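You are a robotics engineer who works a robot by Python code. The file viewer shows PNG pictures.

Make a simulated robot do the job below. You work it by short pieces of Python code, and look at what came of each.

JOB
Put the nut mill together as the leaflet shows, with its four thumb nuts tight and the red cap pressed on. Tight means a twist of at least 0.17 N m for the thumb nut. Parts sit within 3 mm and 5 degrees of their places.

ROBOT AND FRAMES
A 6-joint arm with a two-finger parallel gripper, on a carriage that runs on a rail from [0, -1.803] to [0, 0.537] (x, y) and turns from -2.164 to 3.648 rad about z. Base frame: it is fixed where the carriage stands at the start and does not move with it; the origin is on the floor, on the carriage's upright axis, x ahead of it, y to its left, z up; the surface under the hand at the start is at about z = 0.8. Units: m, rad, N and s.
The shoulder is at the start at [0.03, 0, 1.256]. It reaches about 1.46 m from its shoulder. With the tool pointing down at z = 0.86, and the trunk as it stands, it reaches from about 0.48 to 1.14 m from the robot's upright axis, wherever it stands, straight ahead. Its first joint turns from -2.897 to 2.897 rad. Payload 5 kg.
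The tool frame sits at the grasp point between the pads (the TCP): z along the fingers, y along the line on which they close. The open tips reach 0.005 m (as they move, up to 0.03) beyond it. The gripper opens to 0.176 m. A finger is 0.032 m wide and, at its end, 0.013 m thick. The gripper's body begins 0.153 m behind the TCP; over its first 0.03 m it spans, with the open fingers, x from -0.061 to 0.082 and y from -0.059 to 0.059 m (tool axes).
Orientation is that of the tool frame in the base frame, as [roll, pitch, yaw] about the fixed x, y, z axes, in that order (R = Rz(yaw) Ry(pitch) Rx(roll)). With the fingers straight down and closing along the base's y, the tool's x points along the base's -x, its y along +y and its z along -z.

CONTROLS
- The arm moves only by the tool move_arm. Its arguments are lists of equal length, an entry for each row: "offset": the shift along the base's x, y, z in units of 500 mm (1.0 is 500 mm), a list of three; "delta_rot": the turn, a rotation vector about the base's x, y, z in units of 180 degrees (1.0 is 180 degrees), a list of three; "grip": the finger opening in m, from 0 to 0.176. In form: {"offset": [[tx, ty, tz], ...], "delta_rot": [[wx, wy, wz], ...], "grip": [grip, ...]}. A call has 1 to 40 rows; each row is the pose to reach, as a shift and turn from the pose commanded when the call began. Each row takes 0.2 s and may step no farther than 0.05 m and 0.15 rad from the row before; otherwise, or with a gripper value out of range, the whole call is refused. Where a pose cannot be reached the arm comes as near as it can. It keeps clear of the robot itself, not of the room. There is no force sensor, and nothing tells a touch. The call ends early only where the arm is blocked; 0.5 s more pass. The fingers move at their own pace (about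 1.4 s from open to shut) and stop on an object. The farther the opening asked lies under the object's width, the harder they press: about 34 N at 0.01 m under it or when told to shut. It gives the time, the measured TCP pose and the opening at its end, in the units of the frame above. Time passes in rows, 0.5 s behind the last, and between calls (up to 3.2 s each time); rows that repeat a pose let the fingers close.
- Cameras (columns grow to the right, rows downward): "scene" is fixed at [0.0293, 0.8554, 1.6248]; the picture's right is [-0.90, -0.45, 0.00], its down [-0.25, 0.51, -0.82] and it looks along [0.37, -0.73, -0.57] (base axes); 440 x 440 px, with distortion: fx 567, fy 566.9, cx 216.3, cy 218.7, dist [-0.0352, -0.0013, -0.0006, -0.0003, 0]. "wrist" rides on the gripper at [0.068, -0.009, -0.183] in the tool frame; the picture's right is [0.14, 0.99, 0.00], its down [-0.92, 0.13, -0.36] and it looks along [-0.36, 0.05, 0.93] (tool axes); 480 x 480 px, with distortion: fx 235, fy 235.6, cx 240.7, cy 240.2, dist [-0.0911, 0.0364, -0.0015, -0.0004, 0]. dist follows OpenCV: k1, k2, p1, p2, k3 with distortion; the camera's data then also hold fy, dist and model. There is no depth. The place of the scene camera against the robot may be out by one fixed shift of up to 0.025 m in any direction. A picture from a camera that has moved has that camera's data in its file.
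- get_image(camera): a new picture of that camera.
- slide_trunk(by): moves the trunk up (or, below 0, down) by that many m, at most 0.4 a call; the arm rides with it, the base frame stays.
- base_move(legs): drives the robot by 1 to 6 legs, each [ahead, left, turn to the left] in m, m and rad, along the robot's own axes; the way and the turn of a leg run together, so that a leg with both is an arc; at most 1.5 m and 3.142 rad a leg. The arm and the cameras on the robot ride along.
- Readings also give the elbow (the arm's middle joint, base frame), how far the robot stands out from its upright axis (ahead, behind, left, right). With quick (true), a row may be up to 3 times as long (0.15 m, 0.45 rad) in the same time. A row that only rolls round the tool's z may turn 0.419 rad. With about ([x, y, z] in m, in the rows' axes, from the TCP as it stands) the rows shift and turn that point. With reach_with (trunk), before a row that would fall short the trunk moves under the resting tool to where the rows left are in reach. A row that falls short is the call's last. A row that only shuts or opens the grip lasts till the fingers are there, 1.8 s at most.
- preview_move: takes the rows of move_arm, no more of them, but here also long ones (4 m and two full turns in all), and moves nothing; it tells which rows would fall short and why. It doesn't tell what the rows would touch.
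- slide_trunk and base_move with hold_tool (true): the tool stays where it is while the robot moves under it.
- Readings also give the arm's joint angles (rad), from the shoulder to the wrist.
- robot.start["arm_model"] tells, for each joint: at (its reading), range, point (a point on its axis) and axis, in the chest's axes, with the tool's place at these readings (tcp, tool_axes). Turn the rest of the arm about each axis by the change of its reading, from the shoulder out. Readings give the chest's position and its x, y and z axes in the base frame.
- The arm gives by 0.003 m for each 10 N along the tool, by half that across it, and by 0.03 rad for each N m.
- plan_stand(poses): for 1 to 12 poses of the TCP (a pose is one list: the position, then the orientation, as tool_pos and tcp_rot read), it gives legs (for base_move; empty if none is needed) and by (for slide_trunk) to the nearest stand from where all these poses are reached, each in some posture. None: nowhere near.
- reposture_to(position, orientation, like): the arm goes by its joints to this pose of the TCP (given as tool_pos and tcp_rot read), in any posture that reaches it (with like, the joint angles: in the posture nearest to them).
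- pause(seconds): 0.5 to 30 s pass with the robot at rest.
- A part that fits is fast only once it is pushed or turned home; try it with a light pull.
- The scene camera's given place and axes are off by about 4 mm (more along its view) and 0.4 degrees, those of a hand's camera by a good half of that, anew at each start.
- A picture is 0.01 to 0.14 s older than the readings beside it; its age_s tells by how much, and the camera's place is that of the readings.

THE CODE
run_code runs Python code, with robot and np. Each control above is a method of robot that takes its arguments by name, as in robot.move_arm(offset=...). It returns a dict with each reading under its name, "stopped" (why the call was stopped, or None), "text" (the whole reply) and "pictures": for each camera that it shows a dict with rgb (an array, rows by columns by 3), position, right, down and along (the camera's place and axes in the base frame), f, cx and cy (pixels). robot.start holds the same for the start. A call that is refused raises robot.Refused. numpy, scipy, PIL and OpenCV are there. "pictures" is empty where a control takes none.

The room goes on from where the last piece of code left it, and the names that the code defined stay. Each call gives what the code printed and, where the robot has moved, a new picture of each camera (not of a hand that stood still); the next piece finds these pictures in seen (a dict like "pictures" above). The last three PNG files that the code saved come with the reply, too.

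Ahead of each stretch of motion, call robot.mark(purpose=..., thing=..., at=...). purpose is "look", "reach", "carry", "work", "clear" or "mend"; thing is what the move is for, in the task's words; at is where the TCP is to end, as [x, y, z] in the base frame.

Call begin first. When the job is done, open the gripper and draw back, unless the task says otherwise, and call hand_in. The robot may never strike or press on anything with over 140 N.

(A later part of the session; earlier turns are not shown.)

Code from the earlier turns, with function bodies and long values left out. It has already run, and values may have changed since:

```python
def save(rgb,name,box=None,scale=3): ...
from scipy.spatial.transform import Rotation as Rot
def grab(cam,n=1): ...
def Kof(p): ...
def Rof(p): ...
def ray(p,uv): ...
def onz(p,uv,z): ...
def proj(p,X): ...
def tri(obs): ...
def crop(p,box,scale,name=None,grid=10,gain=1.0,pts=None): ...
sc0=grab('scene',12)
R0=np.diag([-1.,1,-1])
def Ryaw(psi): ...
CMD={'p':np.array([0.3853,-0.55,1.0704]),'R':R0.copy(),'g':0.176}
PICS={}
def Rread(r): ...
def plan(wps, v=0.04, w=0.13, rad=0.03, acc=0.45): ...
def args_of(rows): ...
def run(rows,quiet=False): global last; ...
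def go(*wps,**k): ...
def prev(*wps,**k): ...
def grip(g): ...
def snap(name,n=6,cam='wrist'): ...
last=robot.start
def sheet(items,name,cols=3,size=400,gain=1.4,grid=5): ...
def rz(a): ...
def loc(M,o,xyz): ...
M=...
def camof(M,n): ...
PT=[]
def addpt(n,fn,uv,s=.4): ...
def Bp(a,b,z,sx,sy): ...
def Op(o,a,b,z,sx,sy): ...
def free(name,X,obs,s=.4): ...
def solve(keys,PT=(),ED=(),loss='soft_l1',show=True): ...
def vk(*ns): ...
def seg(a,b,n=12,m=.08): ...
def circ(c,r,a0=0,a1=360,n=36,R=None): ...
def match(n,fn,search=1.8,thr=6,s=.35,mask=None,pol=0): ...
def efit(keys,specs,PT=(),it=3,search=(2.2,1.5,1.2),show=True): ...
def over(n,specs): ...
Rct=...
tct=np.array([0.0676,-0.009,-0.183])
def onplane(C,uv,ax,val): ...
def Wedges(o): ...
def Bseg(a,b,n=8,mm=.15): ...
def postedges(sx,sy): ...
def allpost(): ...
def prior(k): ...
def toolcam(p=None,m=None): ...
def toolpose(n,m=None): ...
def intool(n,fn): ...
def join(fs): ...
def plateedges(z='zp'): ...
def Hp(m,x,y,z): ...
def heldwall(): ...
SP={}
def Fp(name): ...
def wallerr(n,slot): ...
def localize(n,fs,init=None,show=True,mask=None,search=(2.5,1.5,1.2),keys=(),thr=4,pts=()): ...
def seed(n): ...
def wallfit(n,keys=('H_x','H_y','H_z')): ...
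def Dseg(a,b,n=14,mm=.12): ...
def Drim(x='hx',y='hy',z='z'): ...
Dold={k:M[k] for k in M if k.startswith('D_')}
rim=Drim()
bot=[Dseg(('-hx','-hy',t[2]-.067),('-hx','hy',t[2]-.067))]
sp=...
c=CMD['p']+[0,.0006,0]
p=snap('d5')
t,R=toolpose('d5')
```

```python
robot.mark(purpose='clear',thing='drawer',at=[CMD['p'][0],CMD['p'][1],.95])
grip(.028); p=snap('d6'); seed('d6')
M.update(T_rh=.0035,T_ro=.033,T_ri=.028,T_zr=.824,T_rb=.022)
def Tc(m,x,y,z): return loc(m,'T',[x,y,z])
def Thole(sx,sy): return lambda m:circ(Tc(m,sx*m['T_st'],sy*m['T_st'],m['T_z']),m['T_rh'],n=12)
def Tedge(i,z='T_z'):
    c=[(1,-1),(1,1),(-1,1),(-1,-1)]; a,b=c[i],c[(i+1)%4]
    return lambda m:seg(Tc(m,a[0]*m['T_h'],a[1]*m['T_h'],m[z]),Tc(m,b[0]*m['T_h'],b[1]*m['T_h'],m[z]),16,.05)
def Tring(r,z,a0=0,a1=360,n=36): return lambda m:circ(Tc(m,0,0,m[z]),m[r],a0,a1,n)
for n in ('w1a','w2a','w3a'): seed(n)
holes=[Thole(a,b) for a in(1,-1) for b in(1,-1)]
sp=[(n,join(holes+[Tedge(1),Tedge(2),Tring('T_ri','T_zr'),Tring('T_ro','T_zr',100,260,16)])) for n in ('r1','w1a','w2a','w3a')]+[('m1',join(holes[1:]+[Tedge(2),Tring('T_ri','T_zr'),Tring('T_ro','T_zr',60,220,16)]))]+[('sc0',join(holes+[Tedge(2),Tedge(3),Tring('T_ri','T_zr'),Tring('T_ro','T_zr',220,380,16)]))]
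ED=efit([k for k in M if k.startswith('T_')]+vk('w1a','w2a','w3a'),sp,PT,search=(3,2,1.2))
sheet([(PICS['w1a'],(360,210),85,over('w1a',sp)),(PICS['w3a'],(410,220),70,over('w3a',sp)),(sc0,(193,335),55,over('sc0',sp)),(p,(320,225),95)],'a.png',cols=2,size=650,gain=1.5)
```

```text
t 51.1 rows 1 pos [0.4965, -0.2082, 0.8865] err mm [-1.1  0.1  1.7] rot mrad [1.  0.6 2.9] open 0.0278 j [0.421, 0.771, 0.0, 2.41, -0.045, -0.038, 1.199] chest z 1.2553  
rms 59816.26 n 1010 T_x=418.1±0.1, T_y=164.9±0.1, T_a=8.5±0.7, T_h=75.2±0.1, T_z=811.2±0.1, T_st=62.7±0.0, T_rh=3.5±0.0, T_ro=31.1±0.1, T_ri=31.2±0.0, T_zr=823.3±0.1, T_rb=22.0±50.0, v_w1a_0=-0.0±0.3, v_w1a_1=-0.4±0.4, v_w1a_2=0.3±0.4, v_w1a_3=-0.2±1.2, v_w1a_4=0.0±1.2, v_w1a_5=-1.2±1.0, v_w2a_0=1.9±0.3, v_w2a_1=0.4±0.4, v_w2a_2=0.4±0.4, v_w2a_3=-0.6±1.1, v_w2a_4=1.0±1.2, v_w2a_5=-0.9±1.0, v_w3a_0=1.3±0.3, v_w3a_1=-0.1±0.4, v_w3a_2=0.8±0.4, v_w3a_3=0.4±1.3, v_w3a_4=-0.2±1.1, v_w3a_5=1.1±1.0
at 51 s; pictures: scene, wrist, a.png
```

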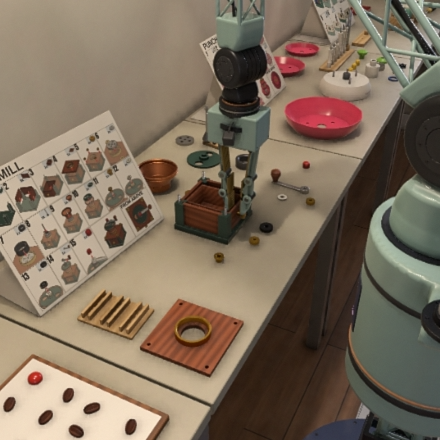

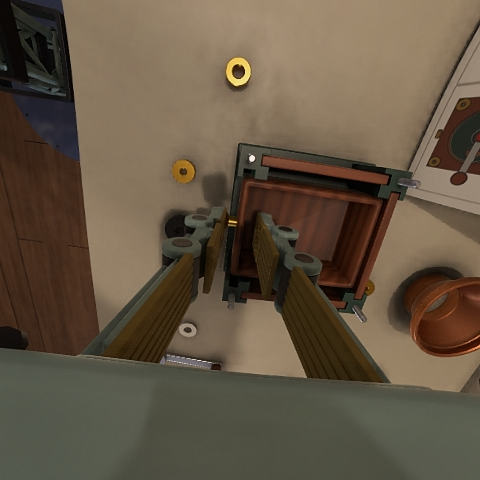

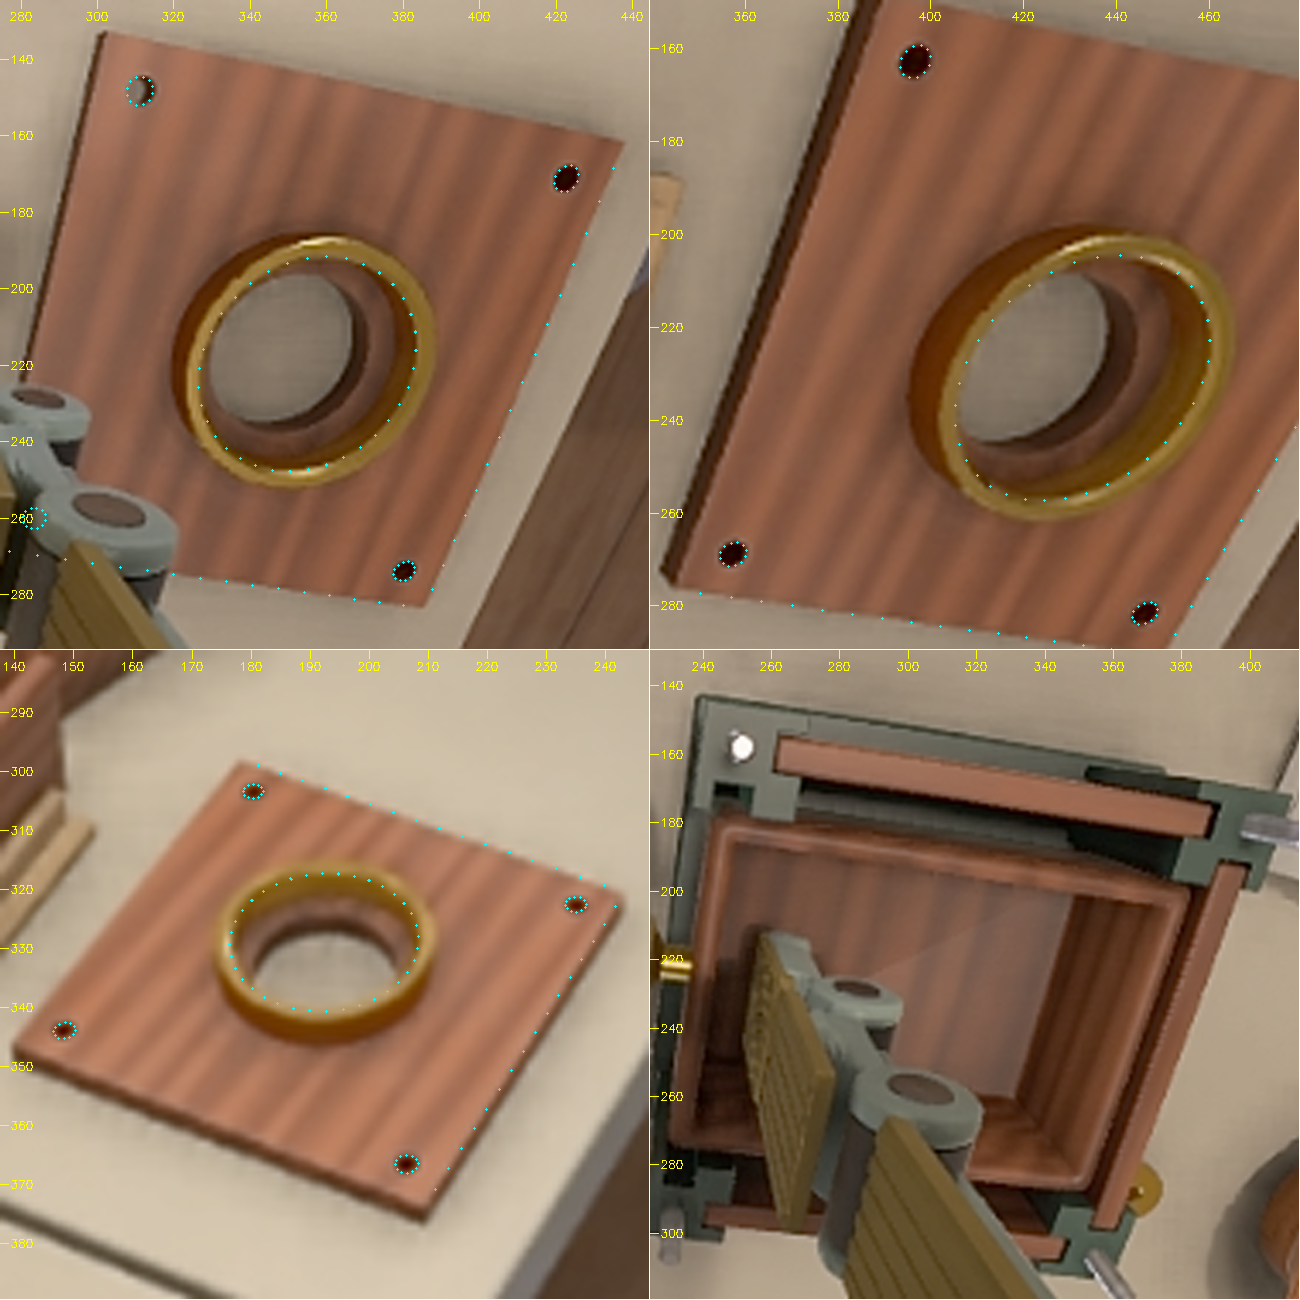

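```python
M.update(Dold); M['T_ro']=.0365
tg=loc(M,'T',[0,0,.842])-[.001,.001,0]; yT=-90+np.degrees(M['T_a'])
robot.mark(purpose='reach',thing='top plate',at=tg.tolist())
c=CMD['p'].copy()
w=[dict(p=[c[0],c[1],.95]),dict(p=[.45,.08,.925],g=.092,v=.048),dict(p=tg+[0,0,.04],yaw=yT),dict(p=tg,v=.02)]
rows=plan(w,rad=.03); print(robot.preview_move(**args_of(rows))['text'])
run(rows)
p=snap('t1'); seed('t1')
SP['t1']=localize('t1',holes+[Tedge(0),Tedge(2),Tedge(3),Tring('T_ri','T_zr')],mask=lambda u:u[1]<200 or 212<u[0]<268 or u[0]<150 or u[0]>335)
t,R=toolpose('t1'); print((t-Tc(M,0,0,0))*1e3,Rot.from_matrix(R@CMD['R'].T).as_rotvec())
sheet([(p,(240,215),110,over('t1',SP['t1'])),(grab('scene',4),(193,320),45)],'a.png',cols=2,size=700,gain=1.5)
```

```text
would fall short: row 7, 8, 9, 10, 11, 12, 13, 14 (row 7: joint 3 at its end (1 is at the shoulder); short by 0.023 m and 0.0 rad; the last pose is in reach with the trunk moved by 0.05 m; with reach_with the robot looks for a place from which the rows are in reach)
t 53.2 rows 14 pos [0.4691, -0.0235, 0.9349] err mm [  52.  -187.4   92.9] rot mrad [ -1.    5.6 -18.3] open 0.0917 j [0.054, 0.665, 0.0, 2.56, 0.01, -0.077, 1.518] chest z 1.2553  
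rms 7.91 n 56 v_t1_0=-17.2±0.5, v_t1_1=61.2±0.5, v_t1_2=-28.1±0.4, v_t1_3=0.7±1.6, v_t1_4=1.0±1.6, v_t1_5=0.6±1.4
[  34.4384 -124.9448  905.829 ] [ 0.0004  0.0084 -0.0197]
at 53 s; pictures: scene, wrist, a.png
```

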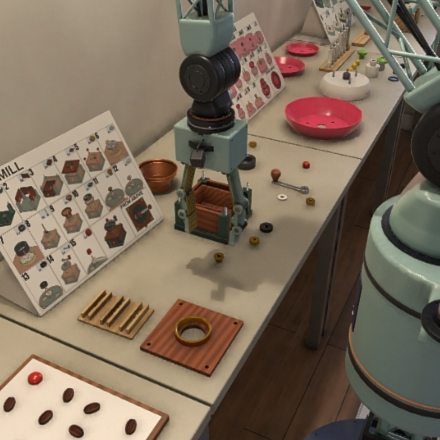

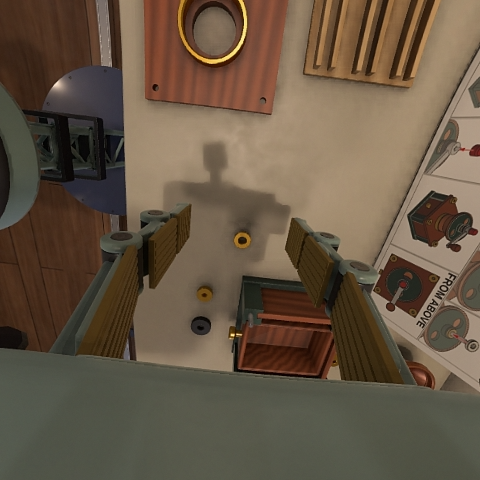

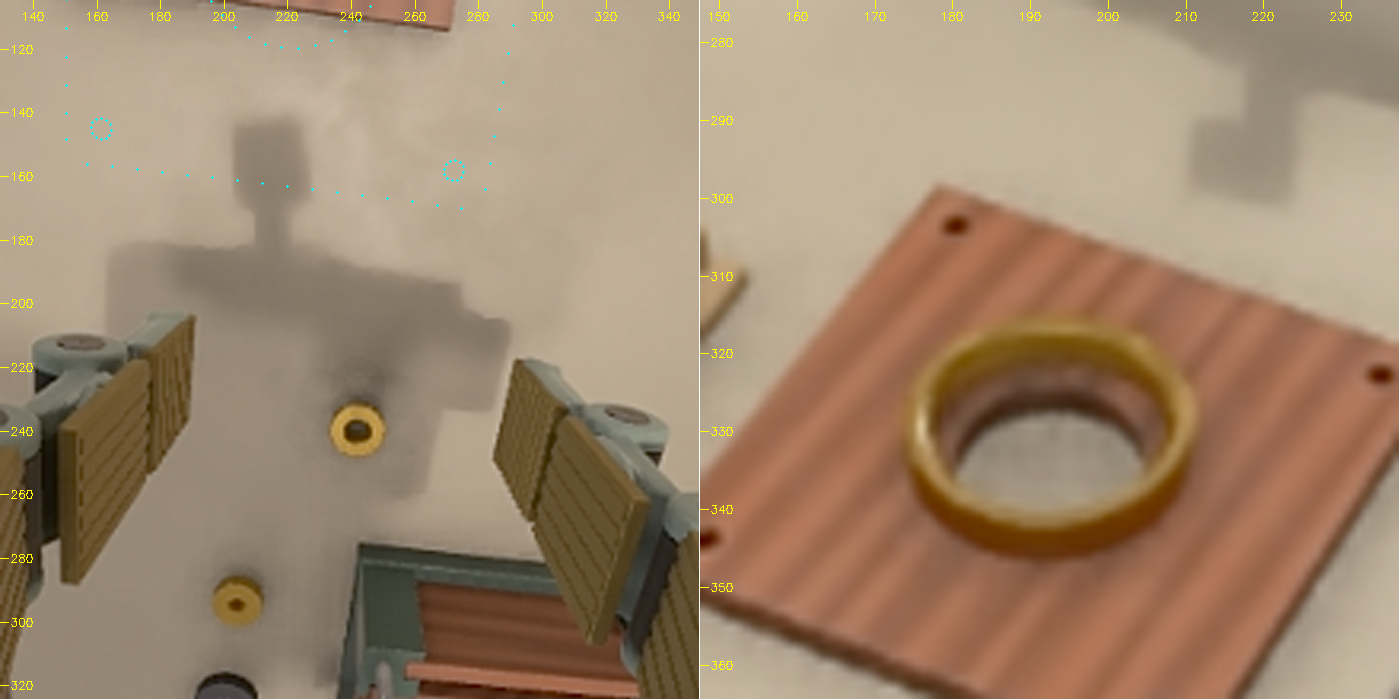

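```python
print(last['text'])
for i,r in enumerate(rows[4:9]): print(i+5,r[0])
for k in vk('t1'): M[k]=0.
print(toolpose('t1')[0])
for d in (0.0,-.002,-.004,-.006,-.01,-.02):
    print(d,robot.preview_move(offset=[[d/.5,0,0]],delta_rot=[[0,0,0]],grip=[.092])['text'])
```

```text
time: 53.2
tool_pos: [0.4691, -0.0235, 0.9349]
tcp_rot: [-3.136, 0.001, 1.561]
opening: 0.0917
joint angles: [0.054, 0.665, 0.0, 2.56, 0.01, -0.077, 1.518]
elbow: [0.4646, -0.0245, 1.7394]
out of reach, approached as far as the arm can: row 7 (row 7: joint 3 at its end (1 is at the shoulder); short by 0.025 m and 0.0 rad)
joints allow a turn about the tool's z of: [1.571, -4.538]
trunk travel left (down, up): [-0.223, 0.127]
robot x, y, heading: [0.0016, -0.0017, -0.001]
stands out: [0.559, 0.247, 0.767, 2.033]
chest position: [-0.0001, -0.0014, 1.2553]
chest axes: [[1.0, -0.0001, 0.0001], [0.0001, 1.0, 0.0001], [-0.0001, -0.0001, 1.0]]
5 [ 0.4786 -0.0933  0.94  ]
6 [ 0.4709 -0.0468  0.936 ]
7 [ 0.4632 -0.0002  0.932 ]
8 [0.4555 0.0464 0.9279]
9 [0.4461 0.088  0.9195]
[ 0.4698 -0.0214  0.934 ]
0.0 every row is in reach
-0.002 every row is in reach
-0.004 every row is in reach
-0.006 would fall short: row 1 (row 1: joint 3 at its end (1 is at the shoulder); short by 0.004 m and 0.0 rad; the last pose is in reach with the trunk moved by -0.05 m; with reach_with the robot looks for a place from which the rows are in reach)
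-0.01 would fall short: row 1 (row 1: joint 3 at its end (1 is at the shoulder); short by 0.009 m and 0.0 rad; the last pose is in reach with the trunk moved by -0.1 m; with reach_with the robot looks for a place from which the rows are in reach)
-0.02 would fall short: row 1 (row 1: joint 3 at its end (1 is at the shoulder); short by 0.019 m and 0.0 rad; the last pose is in reach with the trunk moved by -0.15 m; with reach_with the robot looks for a place from which the rows are in reach)
at 53 s; pictures: scene, wrist
```

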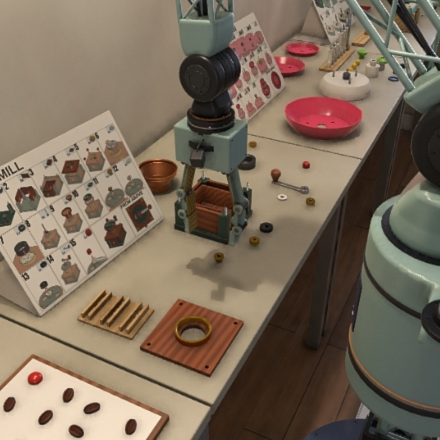

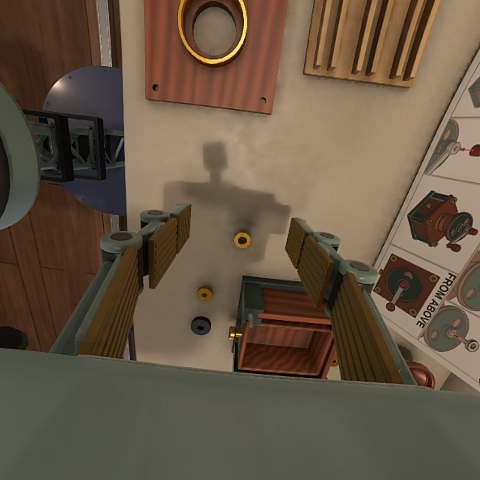

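```python
robot.mark(purpose='reach',thing='top plate',at=tg.tolist())
last=robot.slide_trunk(by=0.10,hold_tool=True); print(last['text'])
def resync():
    p=grab('wrist',1); Rt=Rof(p)@Rct.T; pt=np.array(p['position'])-Rt@tct-[.001,.001,0]
    CMD['p']=(pt+np.array(last['tool_pos']))/2; CMD['R']=Rot.from_matrix([Rt,Rread(last)]).mean().as_matrix(); print('resync',CMD['p'],Rot.from_matrix(CMD['R']@R0.T).as_rotvec())
resync(); CMD['g']=.092
def check(rows):
    st=max(1,int(np.ceil(len(rows)/40))); t=robot.preview_move(**args_of(rows[::-1][::st][::-1]))['text']
    if 'every row is in reach' not in t: print(t); return False
    return True
def go(*wps,**k):
    rows=plan(list(wps),**k)
    if not check(rows): raise RuntimeError('not in reach')
    r=run(rows)
    if 'out of reach' in r['text']: print(r['text']); raise RuntimeError('fell short')
    return r
w=[dict(p=[.455,.09,.905]),dict(p=tg+[0,0,.03],yaw=yT),dict(p=tg,v=.02)]
print(check(plan(w,rad=.02)))
```

```text
time: 55.3
tool_pos: [0.469, -0.0234, 0.9336]
tcp_rot: [-3.134, 0.0, 1.561]
opening: 0.0917
joint angles: [0.054, 0.885, 0.0, 2.541, -0.002, -0.278, 1.527]
elbow: [0.5612, -0.0308, 1.73]
trunk travel left (down, up): [-0.323, 0.027]
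robot x, y, heading: [0.0016, -0.0017, -0.001]
stands out: [0.641, 0.247, 0.767, 2.033]
chest position: [-0.0006, 0.0006, 1.3536]
chest axes: [[1.0, 0.0, 0.0], [0.0, 1.0, 0.0], [0.0, 0.0, 1.0]]
resync [ 0.4691 -0.0233  0.9332] [-0.0059  0.0061 -1.5802]
True
at 55 s; pictures: scene, wrist
```

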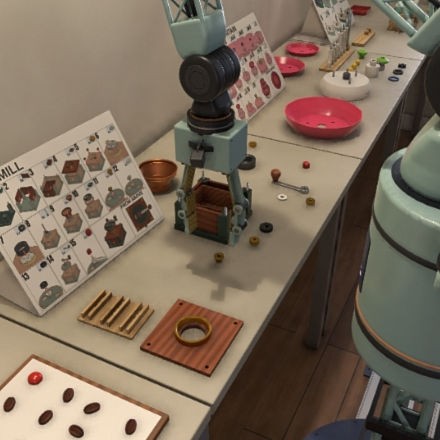

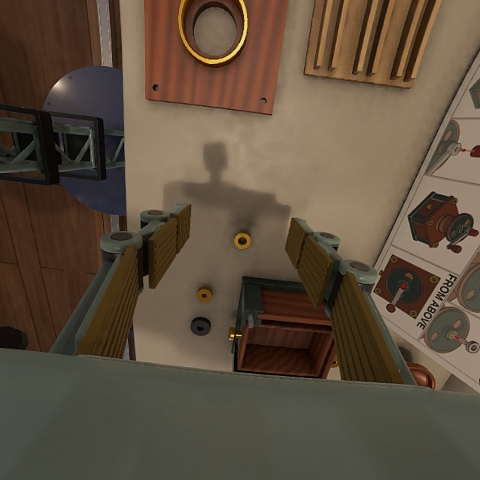

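```python
go(dict(p=[.455,.09,.905],yaw=yT),dict(p=tg+[0,0,.03]),dict(p=tg+[0,0,.003],v=.02),rad=.02)
p=snap('t1'); seed('t1')
SP['t1']=localize('t1',holes+[Tedge(0),Tedge(2),Tedge(3),Tring('T_ri','T_zr')],mask=lambda u:u[1]<200 or 200<u[0]<280)
t,R=toolpose('t1'); print((t-Tc(M,0,0,0))*1e3,Rot.from_matrix(R@CMD['R'].T).as_rotvec())
sheet([(p,(240,215),110,over('t1',SP['t1'])),(grab('scene',4),(193,320),45)],'a.png',cols=2,size=700,gain=1.5)
```

```text
t 57.4 rows 9 pos [0.4171, 0.1643, 0.8468] err mm [0.  0.4 1.8] rot mrad [-2.  -0.6 -3.3] open 0.0917 j [-0.4, 1.08, 0.0, 2.531, 0.002, -0.471, 1.962] chest z 1.3537  
rms 1.25 n 91 v_t1_0=-0.1±0.4, v_t1_1=-0.1±0.3, v_t1_2=-0.1±0.2, v_t1_3=-0.5±1.3, v_t1_4=-0.7±1.5, v_t1_5=-0.3±1.0
[  1.2148   0.8684 847.2985] [-0.0018 -0.0002 -0.003 ]
at 57 s; pictures: scene, wrist, a.png
```

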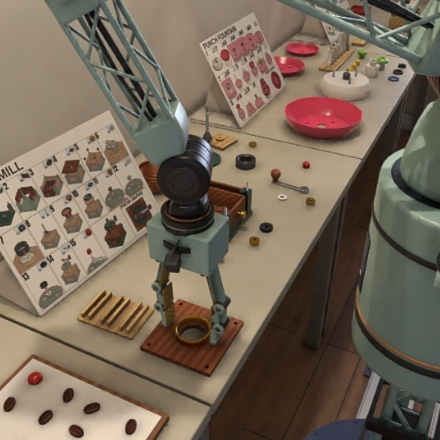

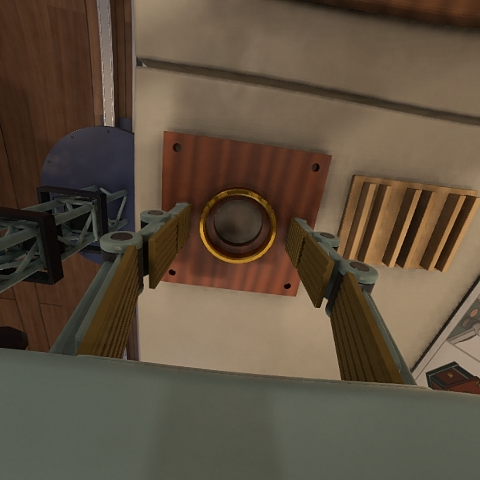

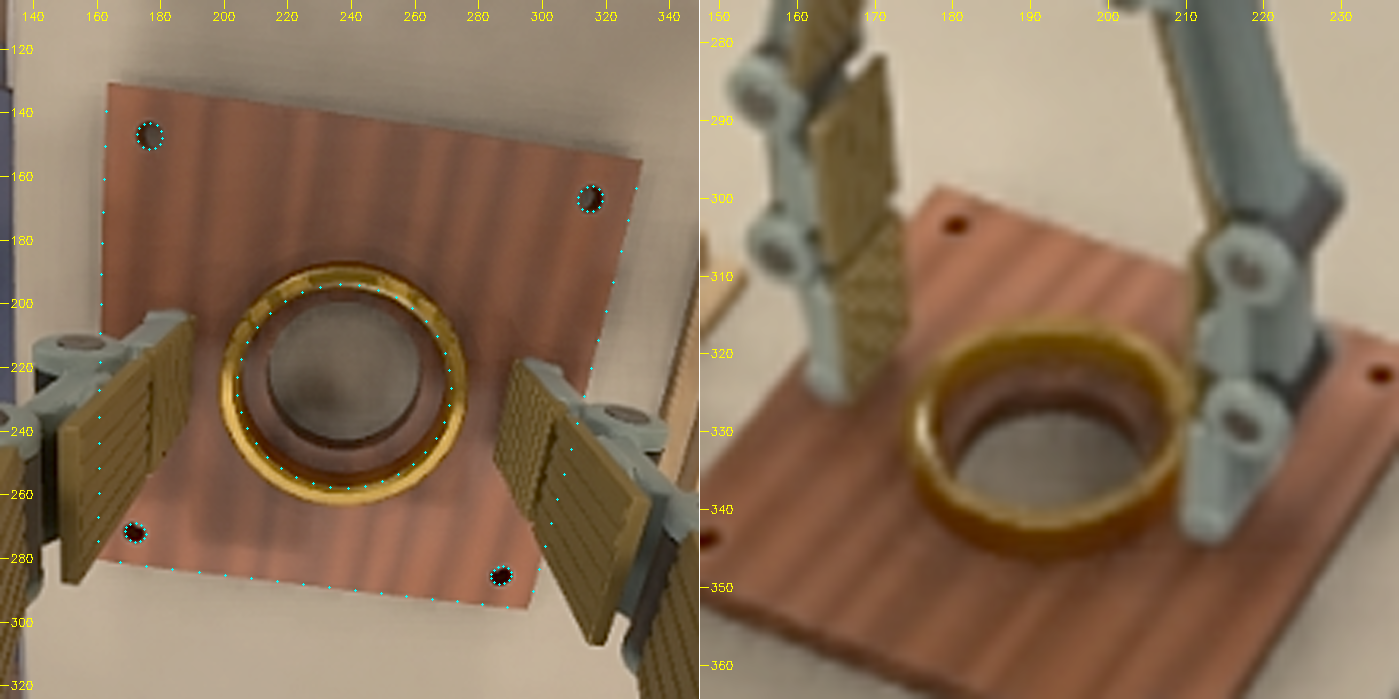

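```python
go(dict(p=CMD['p']+[-.0011,-.0008,-.0055],v=.01)); grip(0.05)
p=snap('t2'); seed('t2')
tg=loc(M,'B',[0,0,.9425])-[.0015,.0015,.001]
robot.mark(purpose='carry',thing='top plate',at=[tg[0],tg[1],.919])
c=CMD['p'].copy()
go(dict(p=c+[0,0,.04],v=.02),dict(p=[.49,.08,.94]),dict(p=[.54,-.05,.962]),dict(p=[tg[0],tg[1],.962],yaw=-89.9),dict(p=tg,v=.015),rad=.02)
p=snap('t3'); seed('t3'); PICS['sc4']=grab('scene',6)
sheet([(PICS['t2'],(240,215),110),(p,(240,215),110),(PICS['sc4'],(213,195),50)],'a.png',cols=2,size=650,gain=1.5)
```

```text
t 58.2 rows 2 pos [0.4175, 0.1622, 0.8402] err mm [ 1.5 -0.9  0.7] rot mrad [ 0.  -0.6 -3.3] open 0.0917 j [-0.398, 1.096, 0.0, 2.531, -0.002, -0.487, 1.965] chest z 1.3537  
t 59.3 rows 1 pos [0.4175, 0.1622, 0.8407] err mm [ 1.5 -0.9  1.2] rot mrad [ 0.  -0.6 -3.3] open 0.0716 j [-0.396, 1.094, 0.0, 2.531, -0.002, -0.485, 1.965] chest z 1.3537  
t 63.0 rows 16 pos [0.5597, -0.2062, 0.9433] err mm [-0.1  1.6  1.8] rot mrad [-2.  -0.6  3.5] open 0.0716 j [0.372, 0.855, 0.0, 2.276, -0.03, 0.01, 1.223] chest z 1.3537
at 63 s; pictures: scene, wrist, a.png
```

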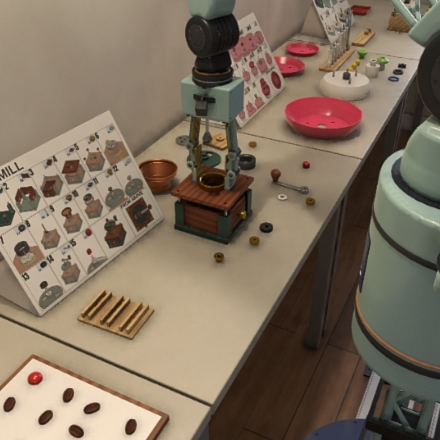

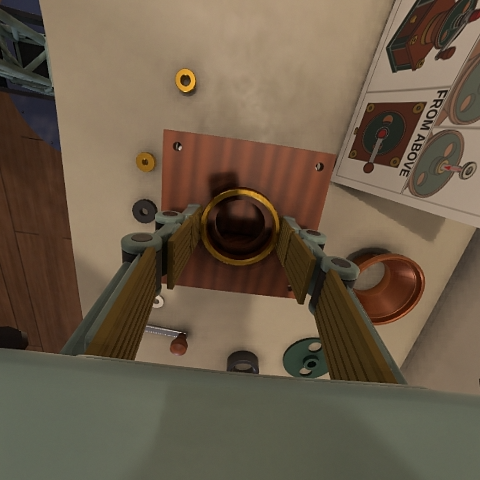

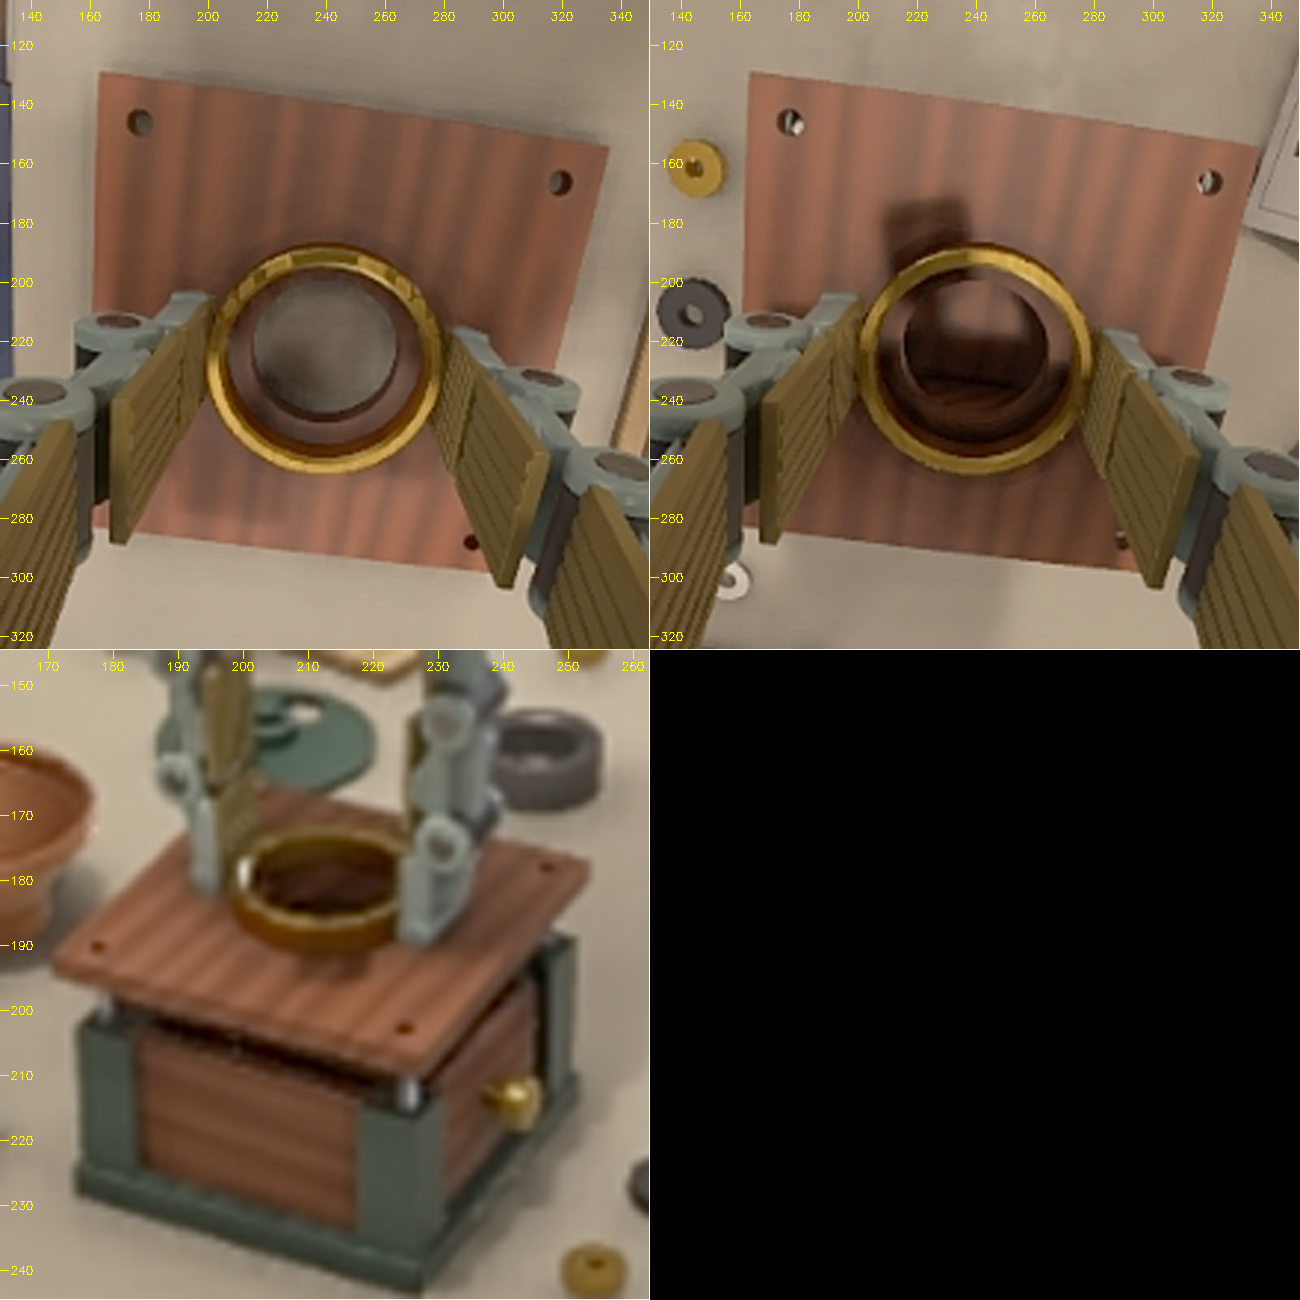

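```python
def ring(o,r='r',z='z',a0=0,a1=360,n=24): return lambda m:circ(np.array([m[o+'_x'],m[o+'_y'],m[z] if z=='zt' else m[o+'_'+z]]),m[o+'_'+r],a0,a1,n)
def far(n,o,r='r',z='z',half=80,N=16,near=False):
    c=camof(M,n)['position']; a=np.degrees(np.arctan2(M[o+'_y']-c[1],M[o+'_x']-c[0]))+(180 if near else 0)
    return ring(o,r,z,a-half,a+half+2*half/(N-1),N)
M.update(bush_r=.0108,bush_h=.005,nutC_r=.0108,nutC_h=.0032,nutD_r=.0108,nutD_h=.0032,nutB_r=.0108,nutB_h=.0032,nutA_r=.0108,nutA_h=.0032,black_r=.015,black_h=.005,washer_r=.012,washer_h=.005)
def lm(n,o): return [ring(o,'h',n=12),far(n,o)]
SP['d6']=localize('d6',postedges(-1,1)+postedges(1,1)+postedges(1,-1)+[plateedges()[2]],show=False)
seed('w2f'); SP['w2f']=localize('w2f',postedges(-1,1)+postedges(1,1)+postedges(-1,-1)+[plateedges()[i] for i in (1,2)],show=False)
vis={'bush':['b1','m1','w2c','w2d','w3c','w3d','w3f','d3','d4','d5'],'nutC':['b1','w1c','w1e','w2c','w2d','w3c','w3d','w3f','d3','d4','d5'],'black':['b1','w1c','w2c','w2d','w3c','w3d','w3f','d5'],'washer':['b1','w1c','w1e','w2c','w2d','w3c','w3d','d6'],'nutD':['w1c','w1e','w0'],'nutB':['w0','b1','w2c','w1c']}
LM={}
for o,ns in vis.items():
    LM[o]=[(n,join(lm(n,o))) for n in ns]; efit([o+'_'+k for k in 'xyzrh'],LM[o])
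sheet([(PICS[n],proj(camof(M,n),Fp(o)(M)),20,over(n,LM[o])) for n,o in [('d5','bush'),('w2d','bush'),('w3f','bush'),('w1e','nutC'),('w3f','nutC'),('d5','nutC'),('w3f','black'),('w1e','washer'),('w1e','nutD')]],'a.png',cols=3,size=430)
sheet([(p,(178,147),12),(p,(319,167),12)],'b.png',cols=2,size=600)
```

```text
rms 1.05 n 285 bush_x=479.4±0.0, bush_y=-71.1±0.1, bush_z=817.9±0.2, bush_r=11.2±0.1, bush_h=5.9±0.0
rms 0.92 n 313 nutC_x=433.8±0.1, nutC_y=-168.8±0.0, nutC_z=815.2±0.2, nutC_r=11.8±0.0, nutC_h=3.9±0.0
rms 1.07 n 221 black_x=431.3±0.1, black_y=-235.9±0.1, black_z=809.6±0.2, black_r=17.1±0.1, black_h=4.5±0.1
rms 0.67 n 229 washer_x=447.6±0.1, washer_y=-386.4±0.1, washer_z=806.8±0.1, washer_r=12.7±0.1, washer_h=5.4±0.0
rms 0.76 n 89 nutD_x=674.7±0.1, nutD_y=-283.9±0.1, nutD_z=813.5±0.3, nutD_r=11.9±0.1, nutD_h=3.6±0.1
rms 0.83 n 106 nutB_x=370.3±0.1, nutB_y=-393.4±0.1, nutB_z=813.1±0.2, nutB_r=12.0±0.1, nutB_h=3.7±0.1
at 63 s; pictures: a.png, b.png
```

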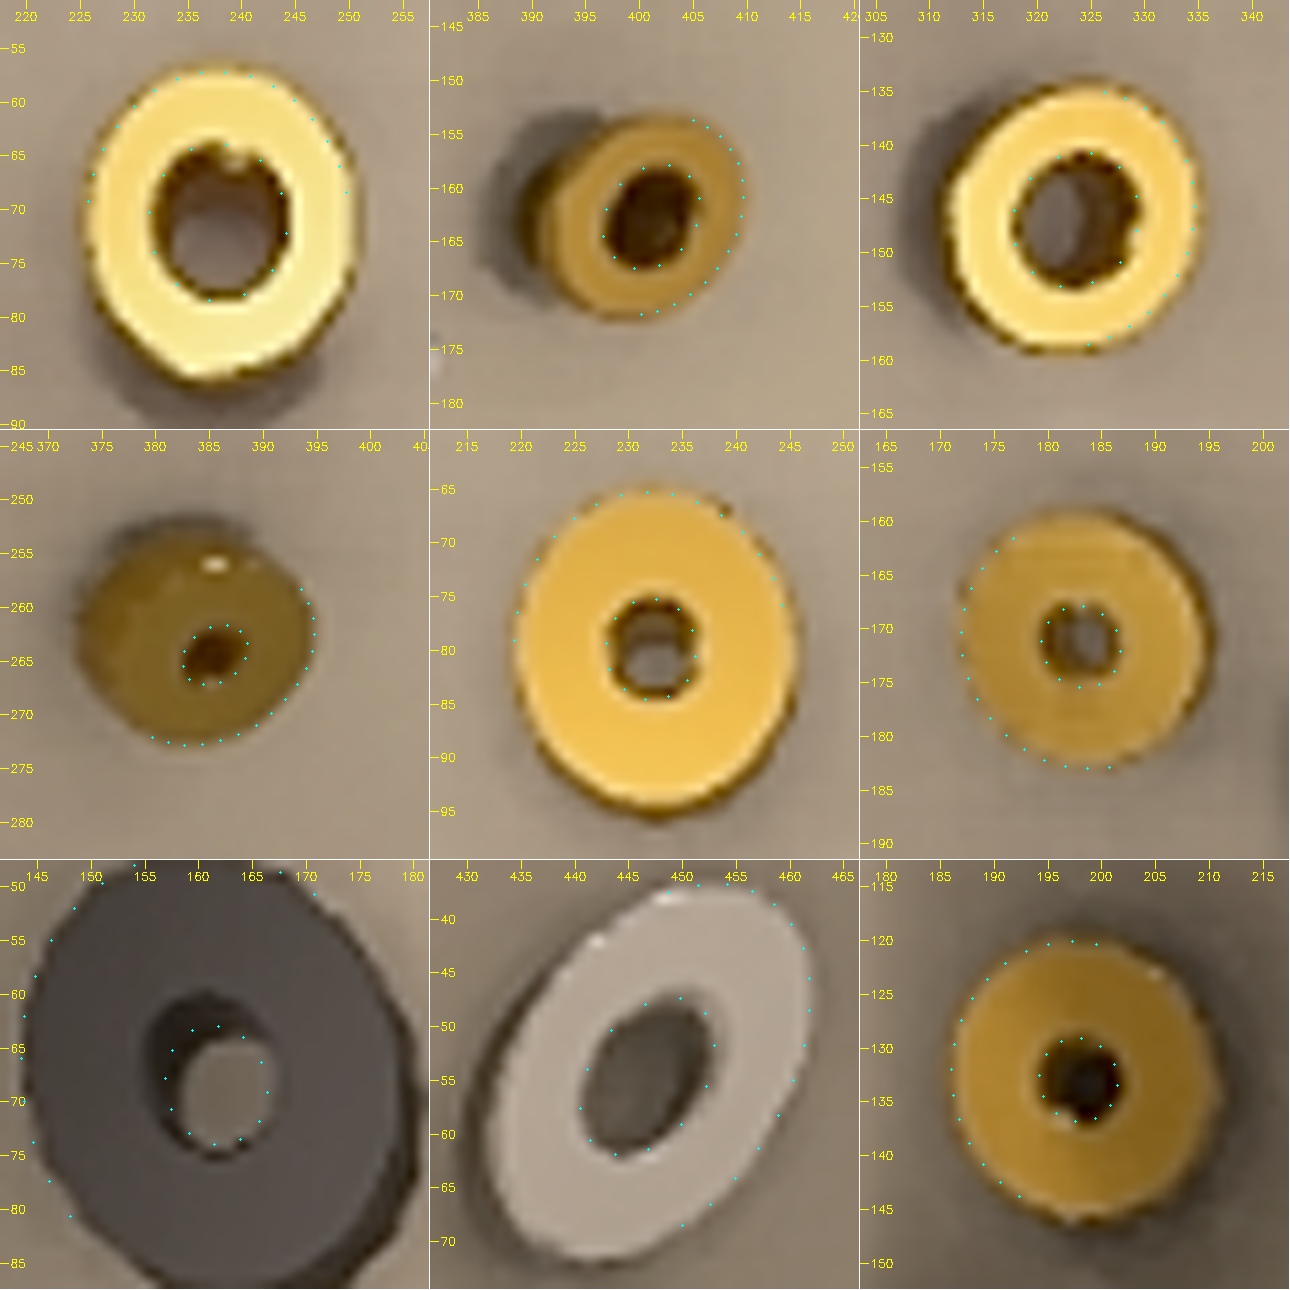

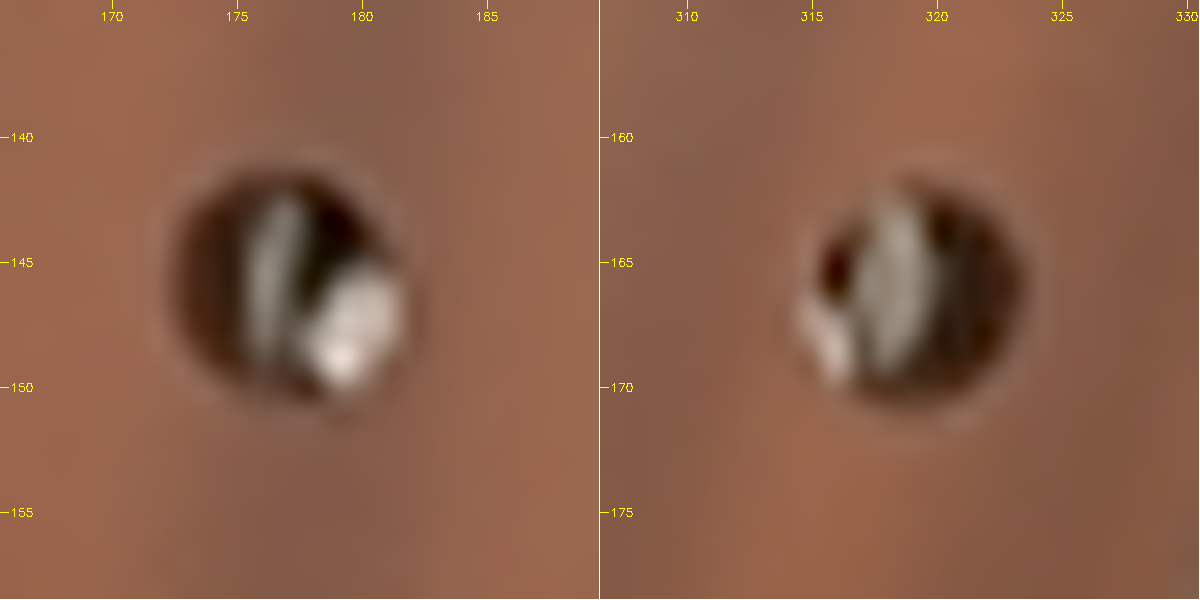

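```python
M.update(black_h=.0058,black_z=.811); efit(['black_'+k for k in 'xyzrh'],LM['black'],search=(1.2,1,1))
n='t3'; seed(n)
SP[n]=localize(n,lm(n,'bush')+lm(n,'nutC')+lm(n,'black')+lm(n,'washer'),mask=lambda u:u[1]<212 or (u[1]>296 and u[0]>156))
Told={k:M[k] for k in M if k.startswith('T_')}
def platefit(n):
    t,R=toolpose(n); M.update(T_x=t[0],T_y=t[1],T_z=t[2]-.0305,T_zr=t[2]-.0184,T_a=0.)
    sp=[(n,join([Thole(1,1),Thole(-1,1),Tedge(0),Tedge(1),Tedge(2)]),dict(mask=lambda u:u[1]<200)),(n,join([Tedge(3)]),dict(mask=lambda u:185<u[0]<285))]
    efit(['T_x','T_y','T_a','T_z'],sp,search=(3,2,1.2))
    print('tool',t,'plate-base mm',(Tc(M,0,0,0)-loc(M,'B',[0,0,0]))*1e3,'yaw deg',np.degrees(M['T_a']-M['B_a']))
    return sp
sp=platefit(n)
studs=[(n,lambda m,a=a:circ(Bp('st','st','zs',a,1)(m),.003,n=16)) for a in(1,-1)]
sheet([(p,(178,147),12,over(n,sp+studs)),(p,(319,167),12,over(n,sp+studs)),(p,(165,140),85,over(n,sp+SP[n])),(p,(165,290),30,over(n,sp+SP[n]))],'b.png',cols=2,size=600)
```

```text
rms 0.88 n 225 black_x=431.0±0.1, black_y=-236.0±0.1, black_z=811.7±0.2, black_r=16.3±0.1, black_h=5.6±0.1
rms 0.65 n 89 v_t3_0=0.4±0.5, v_t3_1=-0.4±0.4, v_t3_2=-1.0±0.3, v_t3_3=0.5±1.2, v_t3_4=-0.5±1.4, v_t3_5=1.0±0.8
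rms 0.72 n 66 T_x=561.8±0.1, T_y=-204.3±0.1, T_a=9.2±1.1, T_z=912.1±0.2
tool [ 0.5615 -0.2049  0.9418] plate-base mm [0.5696 2.0142 0.    ] yaw deg 0.5737458262038276
at 63 s; pictures: b.png
```

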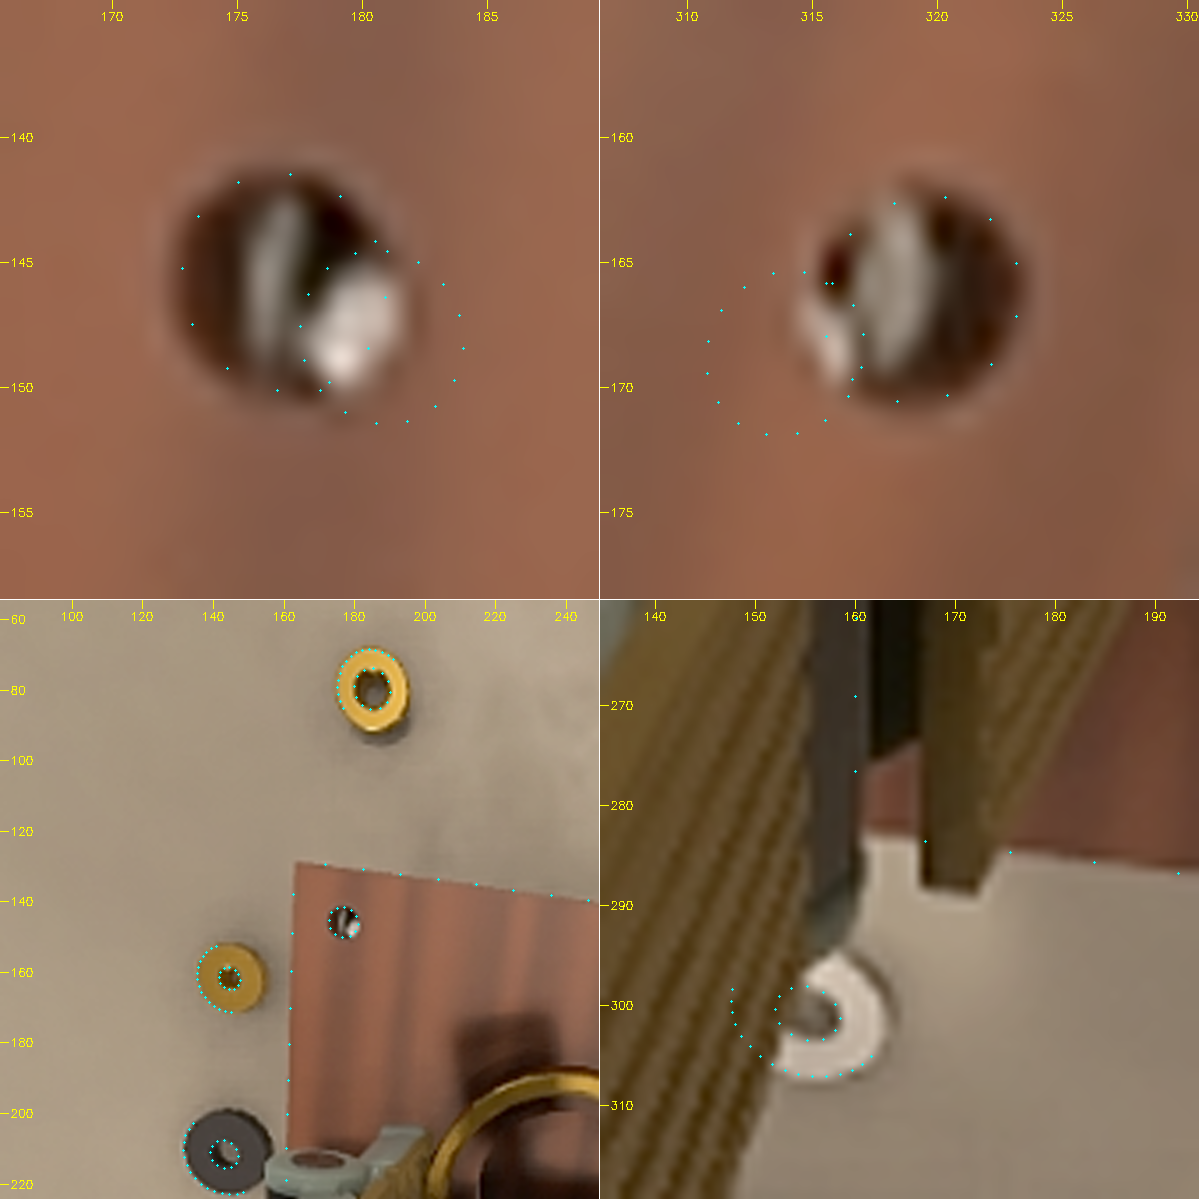

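```python
go(dict(p=CMD['p']+[-.0005,-.0017,-.002],yaw=-90.4,v=.003))
n='t4'; p=snap(n); seed(n)
SP[n]=localize(n,lm(n,'bush')+lm(n,'nutC')+lm(n,'black')+lm(n,'washer'),mask=lambda u:u[1]<212 or (u[1]>296 and u[0]>156))
sp=platefit(n)
studs=[(n,lambda m,a=a:circ(Bp('st','st','zs',a,1)(m),.003,n=16)) for a in(1,-1)]
sheet([(p,(178,147),12,over(n,sp+studs)),(p,(319,167),12,over(n,sp+studs))],'b.png',cols=2,size=600)
```

```text
t 63.6 rows 2 pos [0.561, -0.2087, 0.9402] err mm [1.7 0.8 0.7] rot mrad [0.  2.6 4.2] open 0.0716 j [0.375, 0.859, 0.0, 2.276, -0.017, 0.009, 1.216] chest z 1.3537  
rms 0.89 n 92 v_t4_0=0.0±0.5, v_t4_1=-0.1±0.5, v_t4_2=-0.3±0.3, v_t4_3=1.2±1.3, v_t4_4=-0.6±1.4, v_t4_5=1.9±0.8
rms 0.73 n 66 T_x=561.3±0.1, T_y=-205.9±0.1, T_a=0.8±1.1, T_z=910.2±0.2
tool [ 0.561  -0.2064  0.9399] plate-base mm [0.0363 0.4111 0.    ] yaw deg 0.09556697614895406
at 64 s; pictures: scene, wrist, b.png
```

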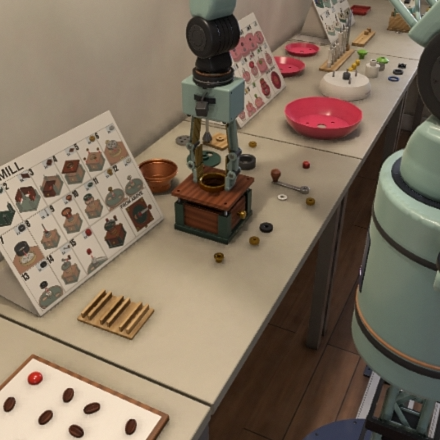

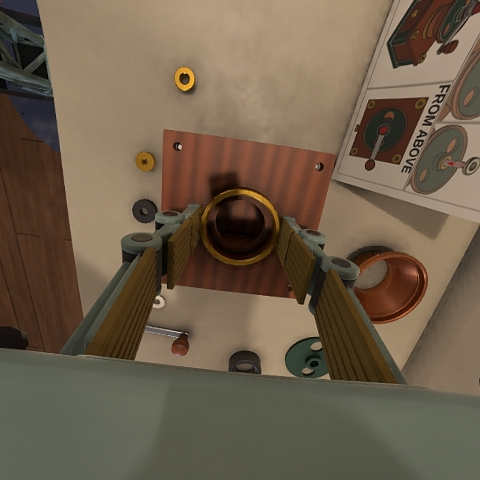

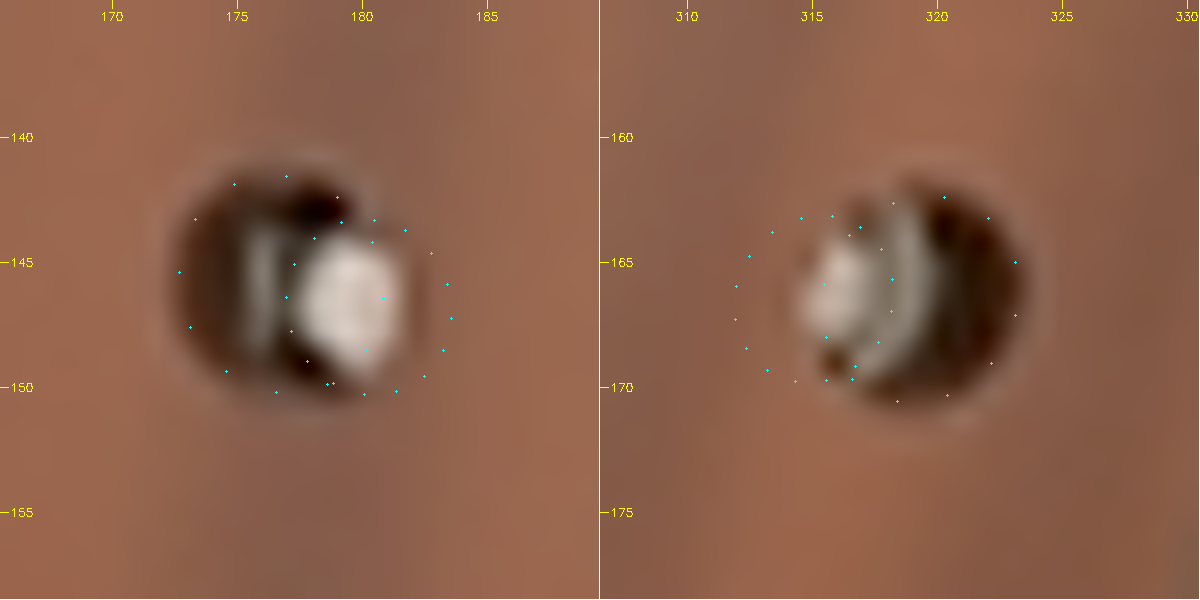

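```python
go(dict(p=CMD['p']+[0,-.0003,-.008],v=.004))
n='t5'; p=snap(n); seed(n)
SP[n]=localize(n,lm(n,'bush')+lm(n,'nutC')+lm(n,'black')+lm(n,'washer'),mask=lambda u:u[1]<212 or (u[1]>296 and u[0]>156))
sp=platefit(n)
sheet([(p,(178,147),12),(p,(319,167),12),(grab('scene',4),(213,200),45)],'b.png',cols=3,size=450)
```

```text
t 64.5 rows 3 pos [0.5598, -0.2107, 0.9309] err mm [ 0.5 -0.9 -0.6] rot mrad [0.  0.6 4.2] open 0.0716 j [0.379, 0.874, 0.0, 2.274, -0.021, -0.005, 1.216] chest z 1.3537  
rms 0.78 n 89 v_t5_0=-0.7±0.4, v_t5_1=-1.1±0.4, v_t5_2=0.6±0.3, v_t5_3=0.5±1.2, v_t5_4=-0.0±1.4, v_t5_5=1.6±0.8
rms 1.04 n 66 T_x=560.6±0.1, T_y=-207.4±0.1, T_a=0.6±1.2, T_z=901.8±0.2
tool [ 0.5606 -0.208   0.9317] plate-base mm [-0.6635 -1.1265  0.    ] yaw deg 0.08431629313123604
at 64 s; pictures: scene, wrist, b.png
```

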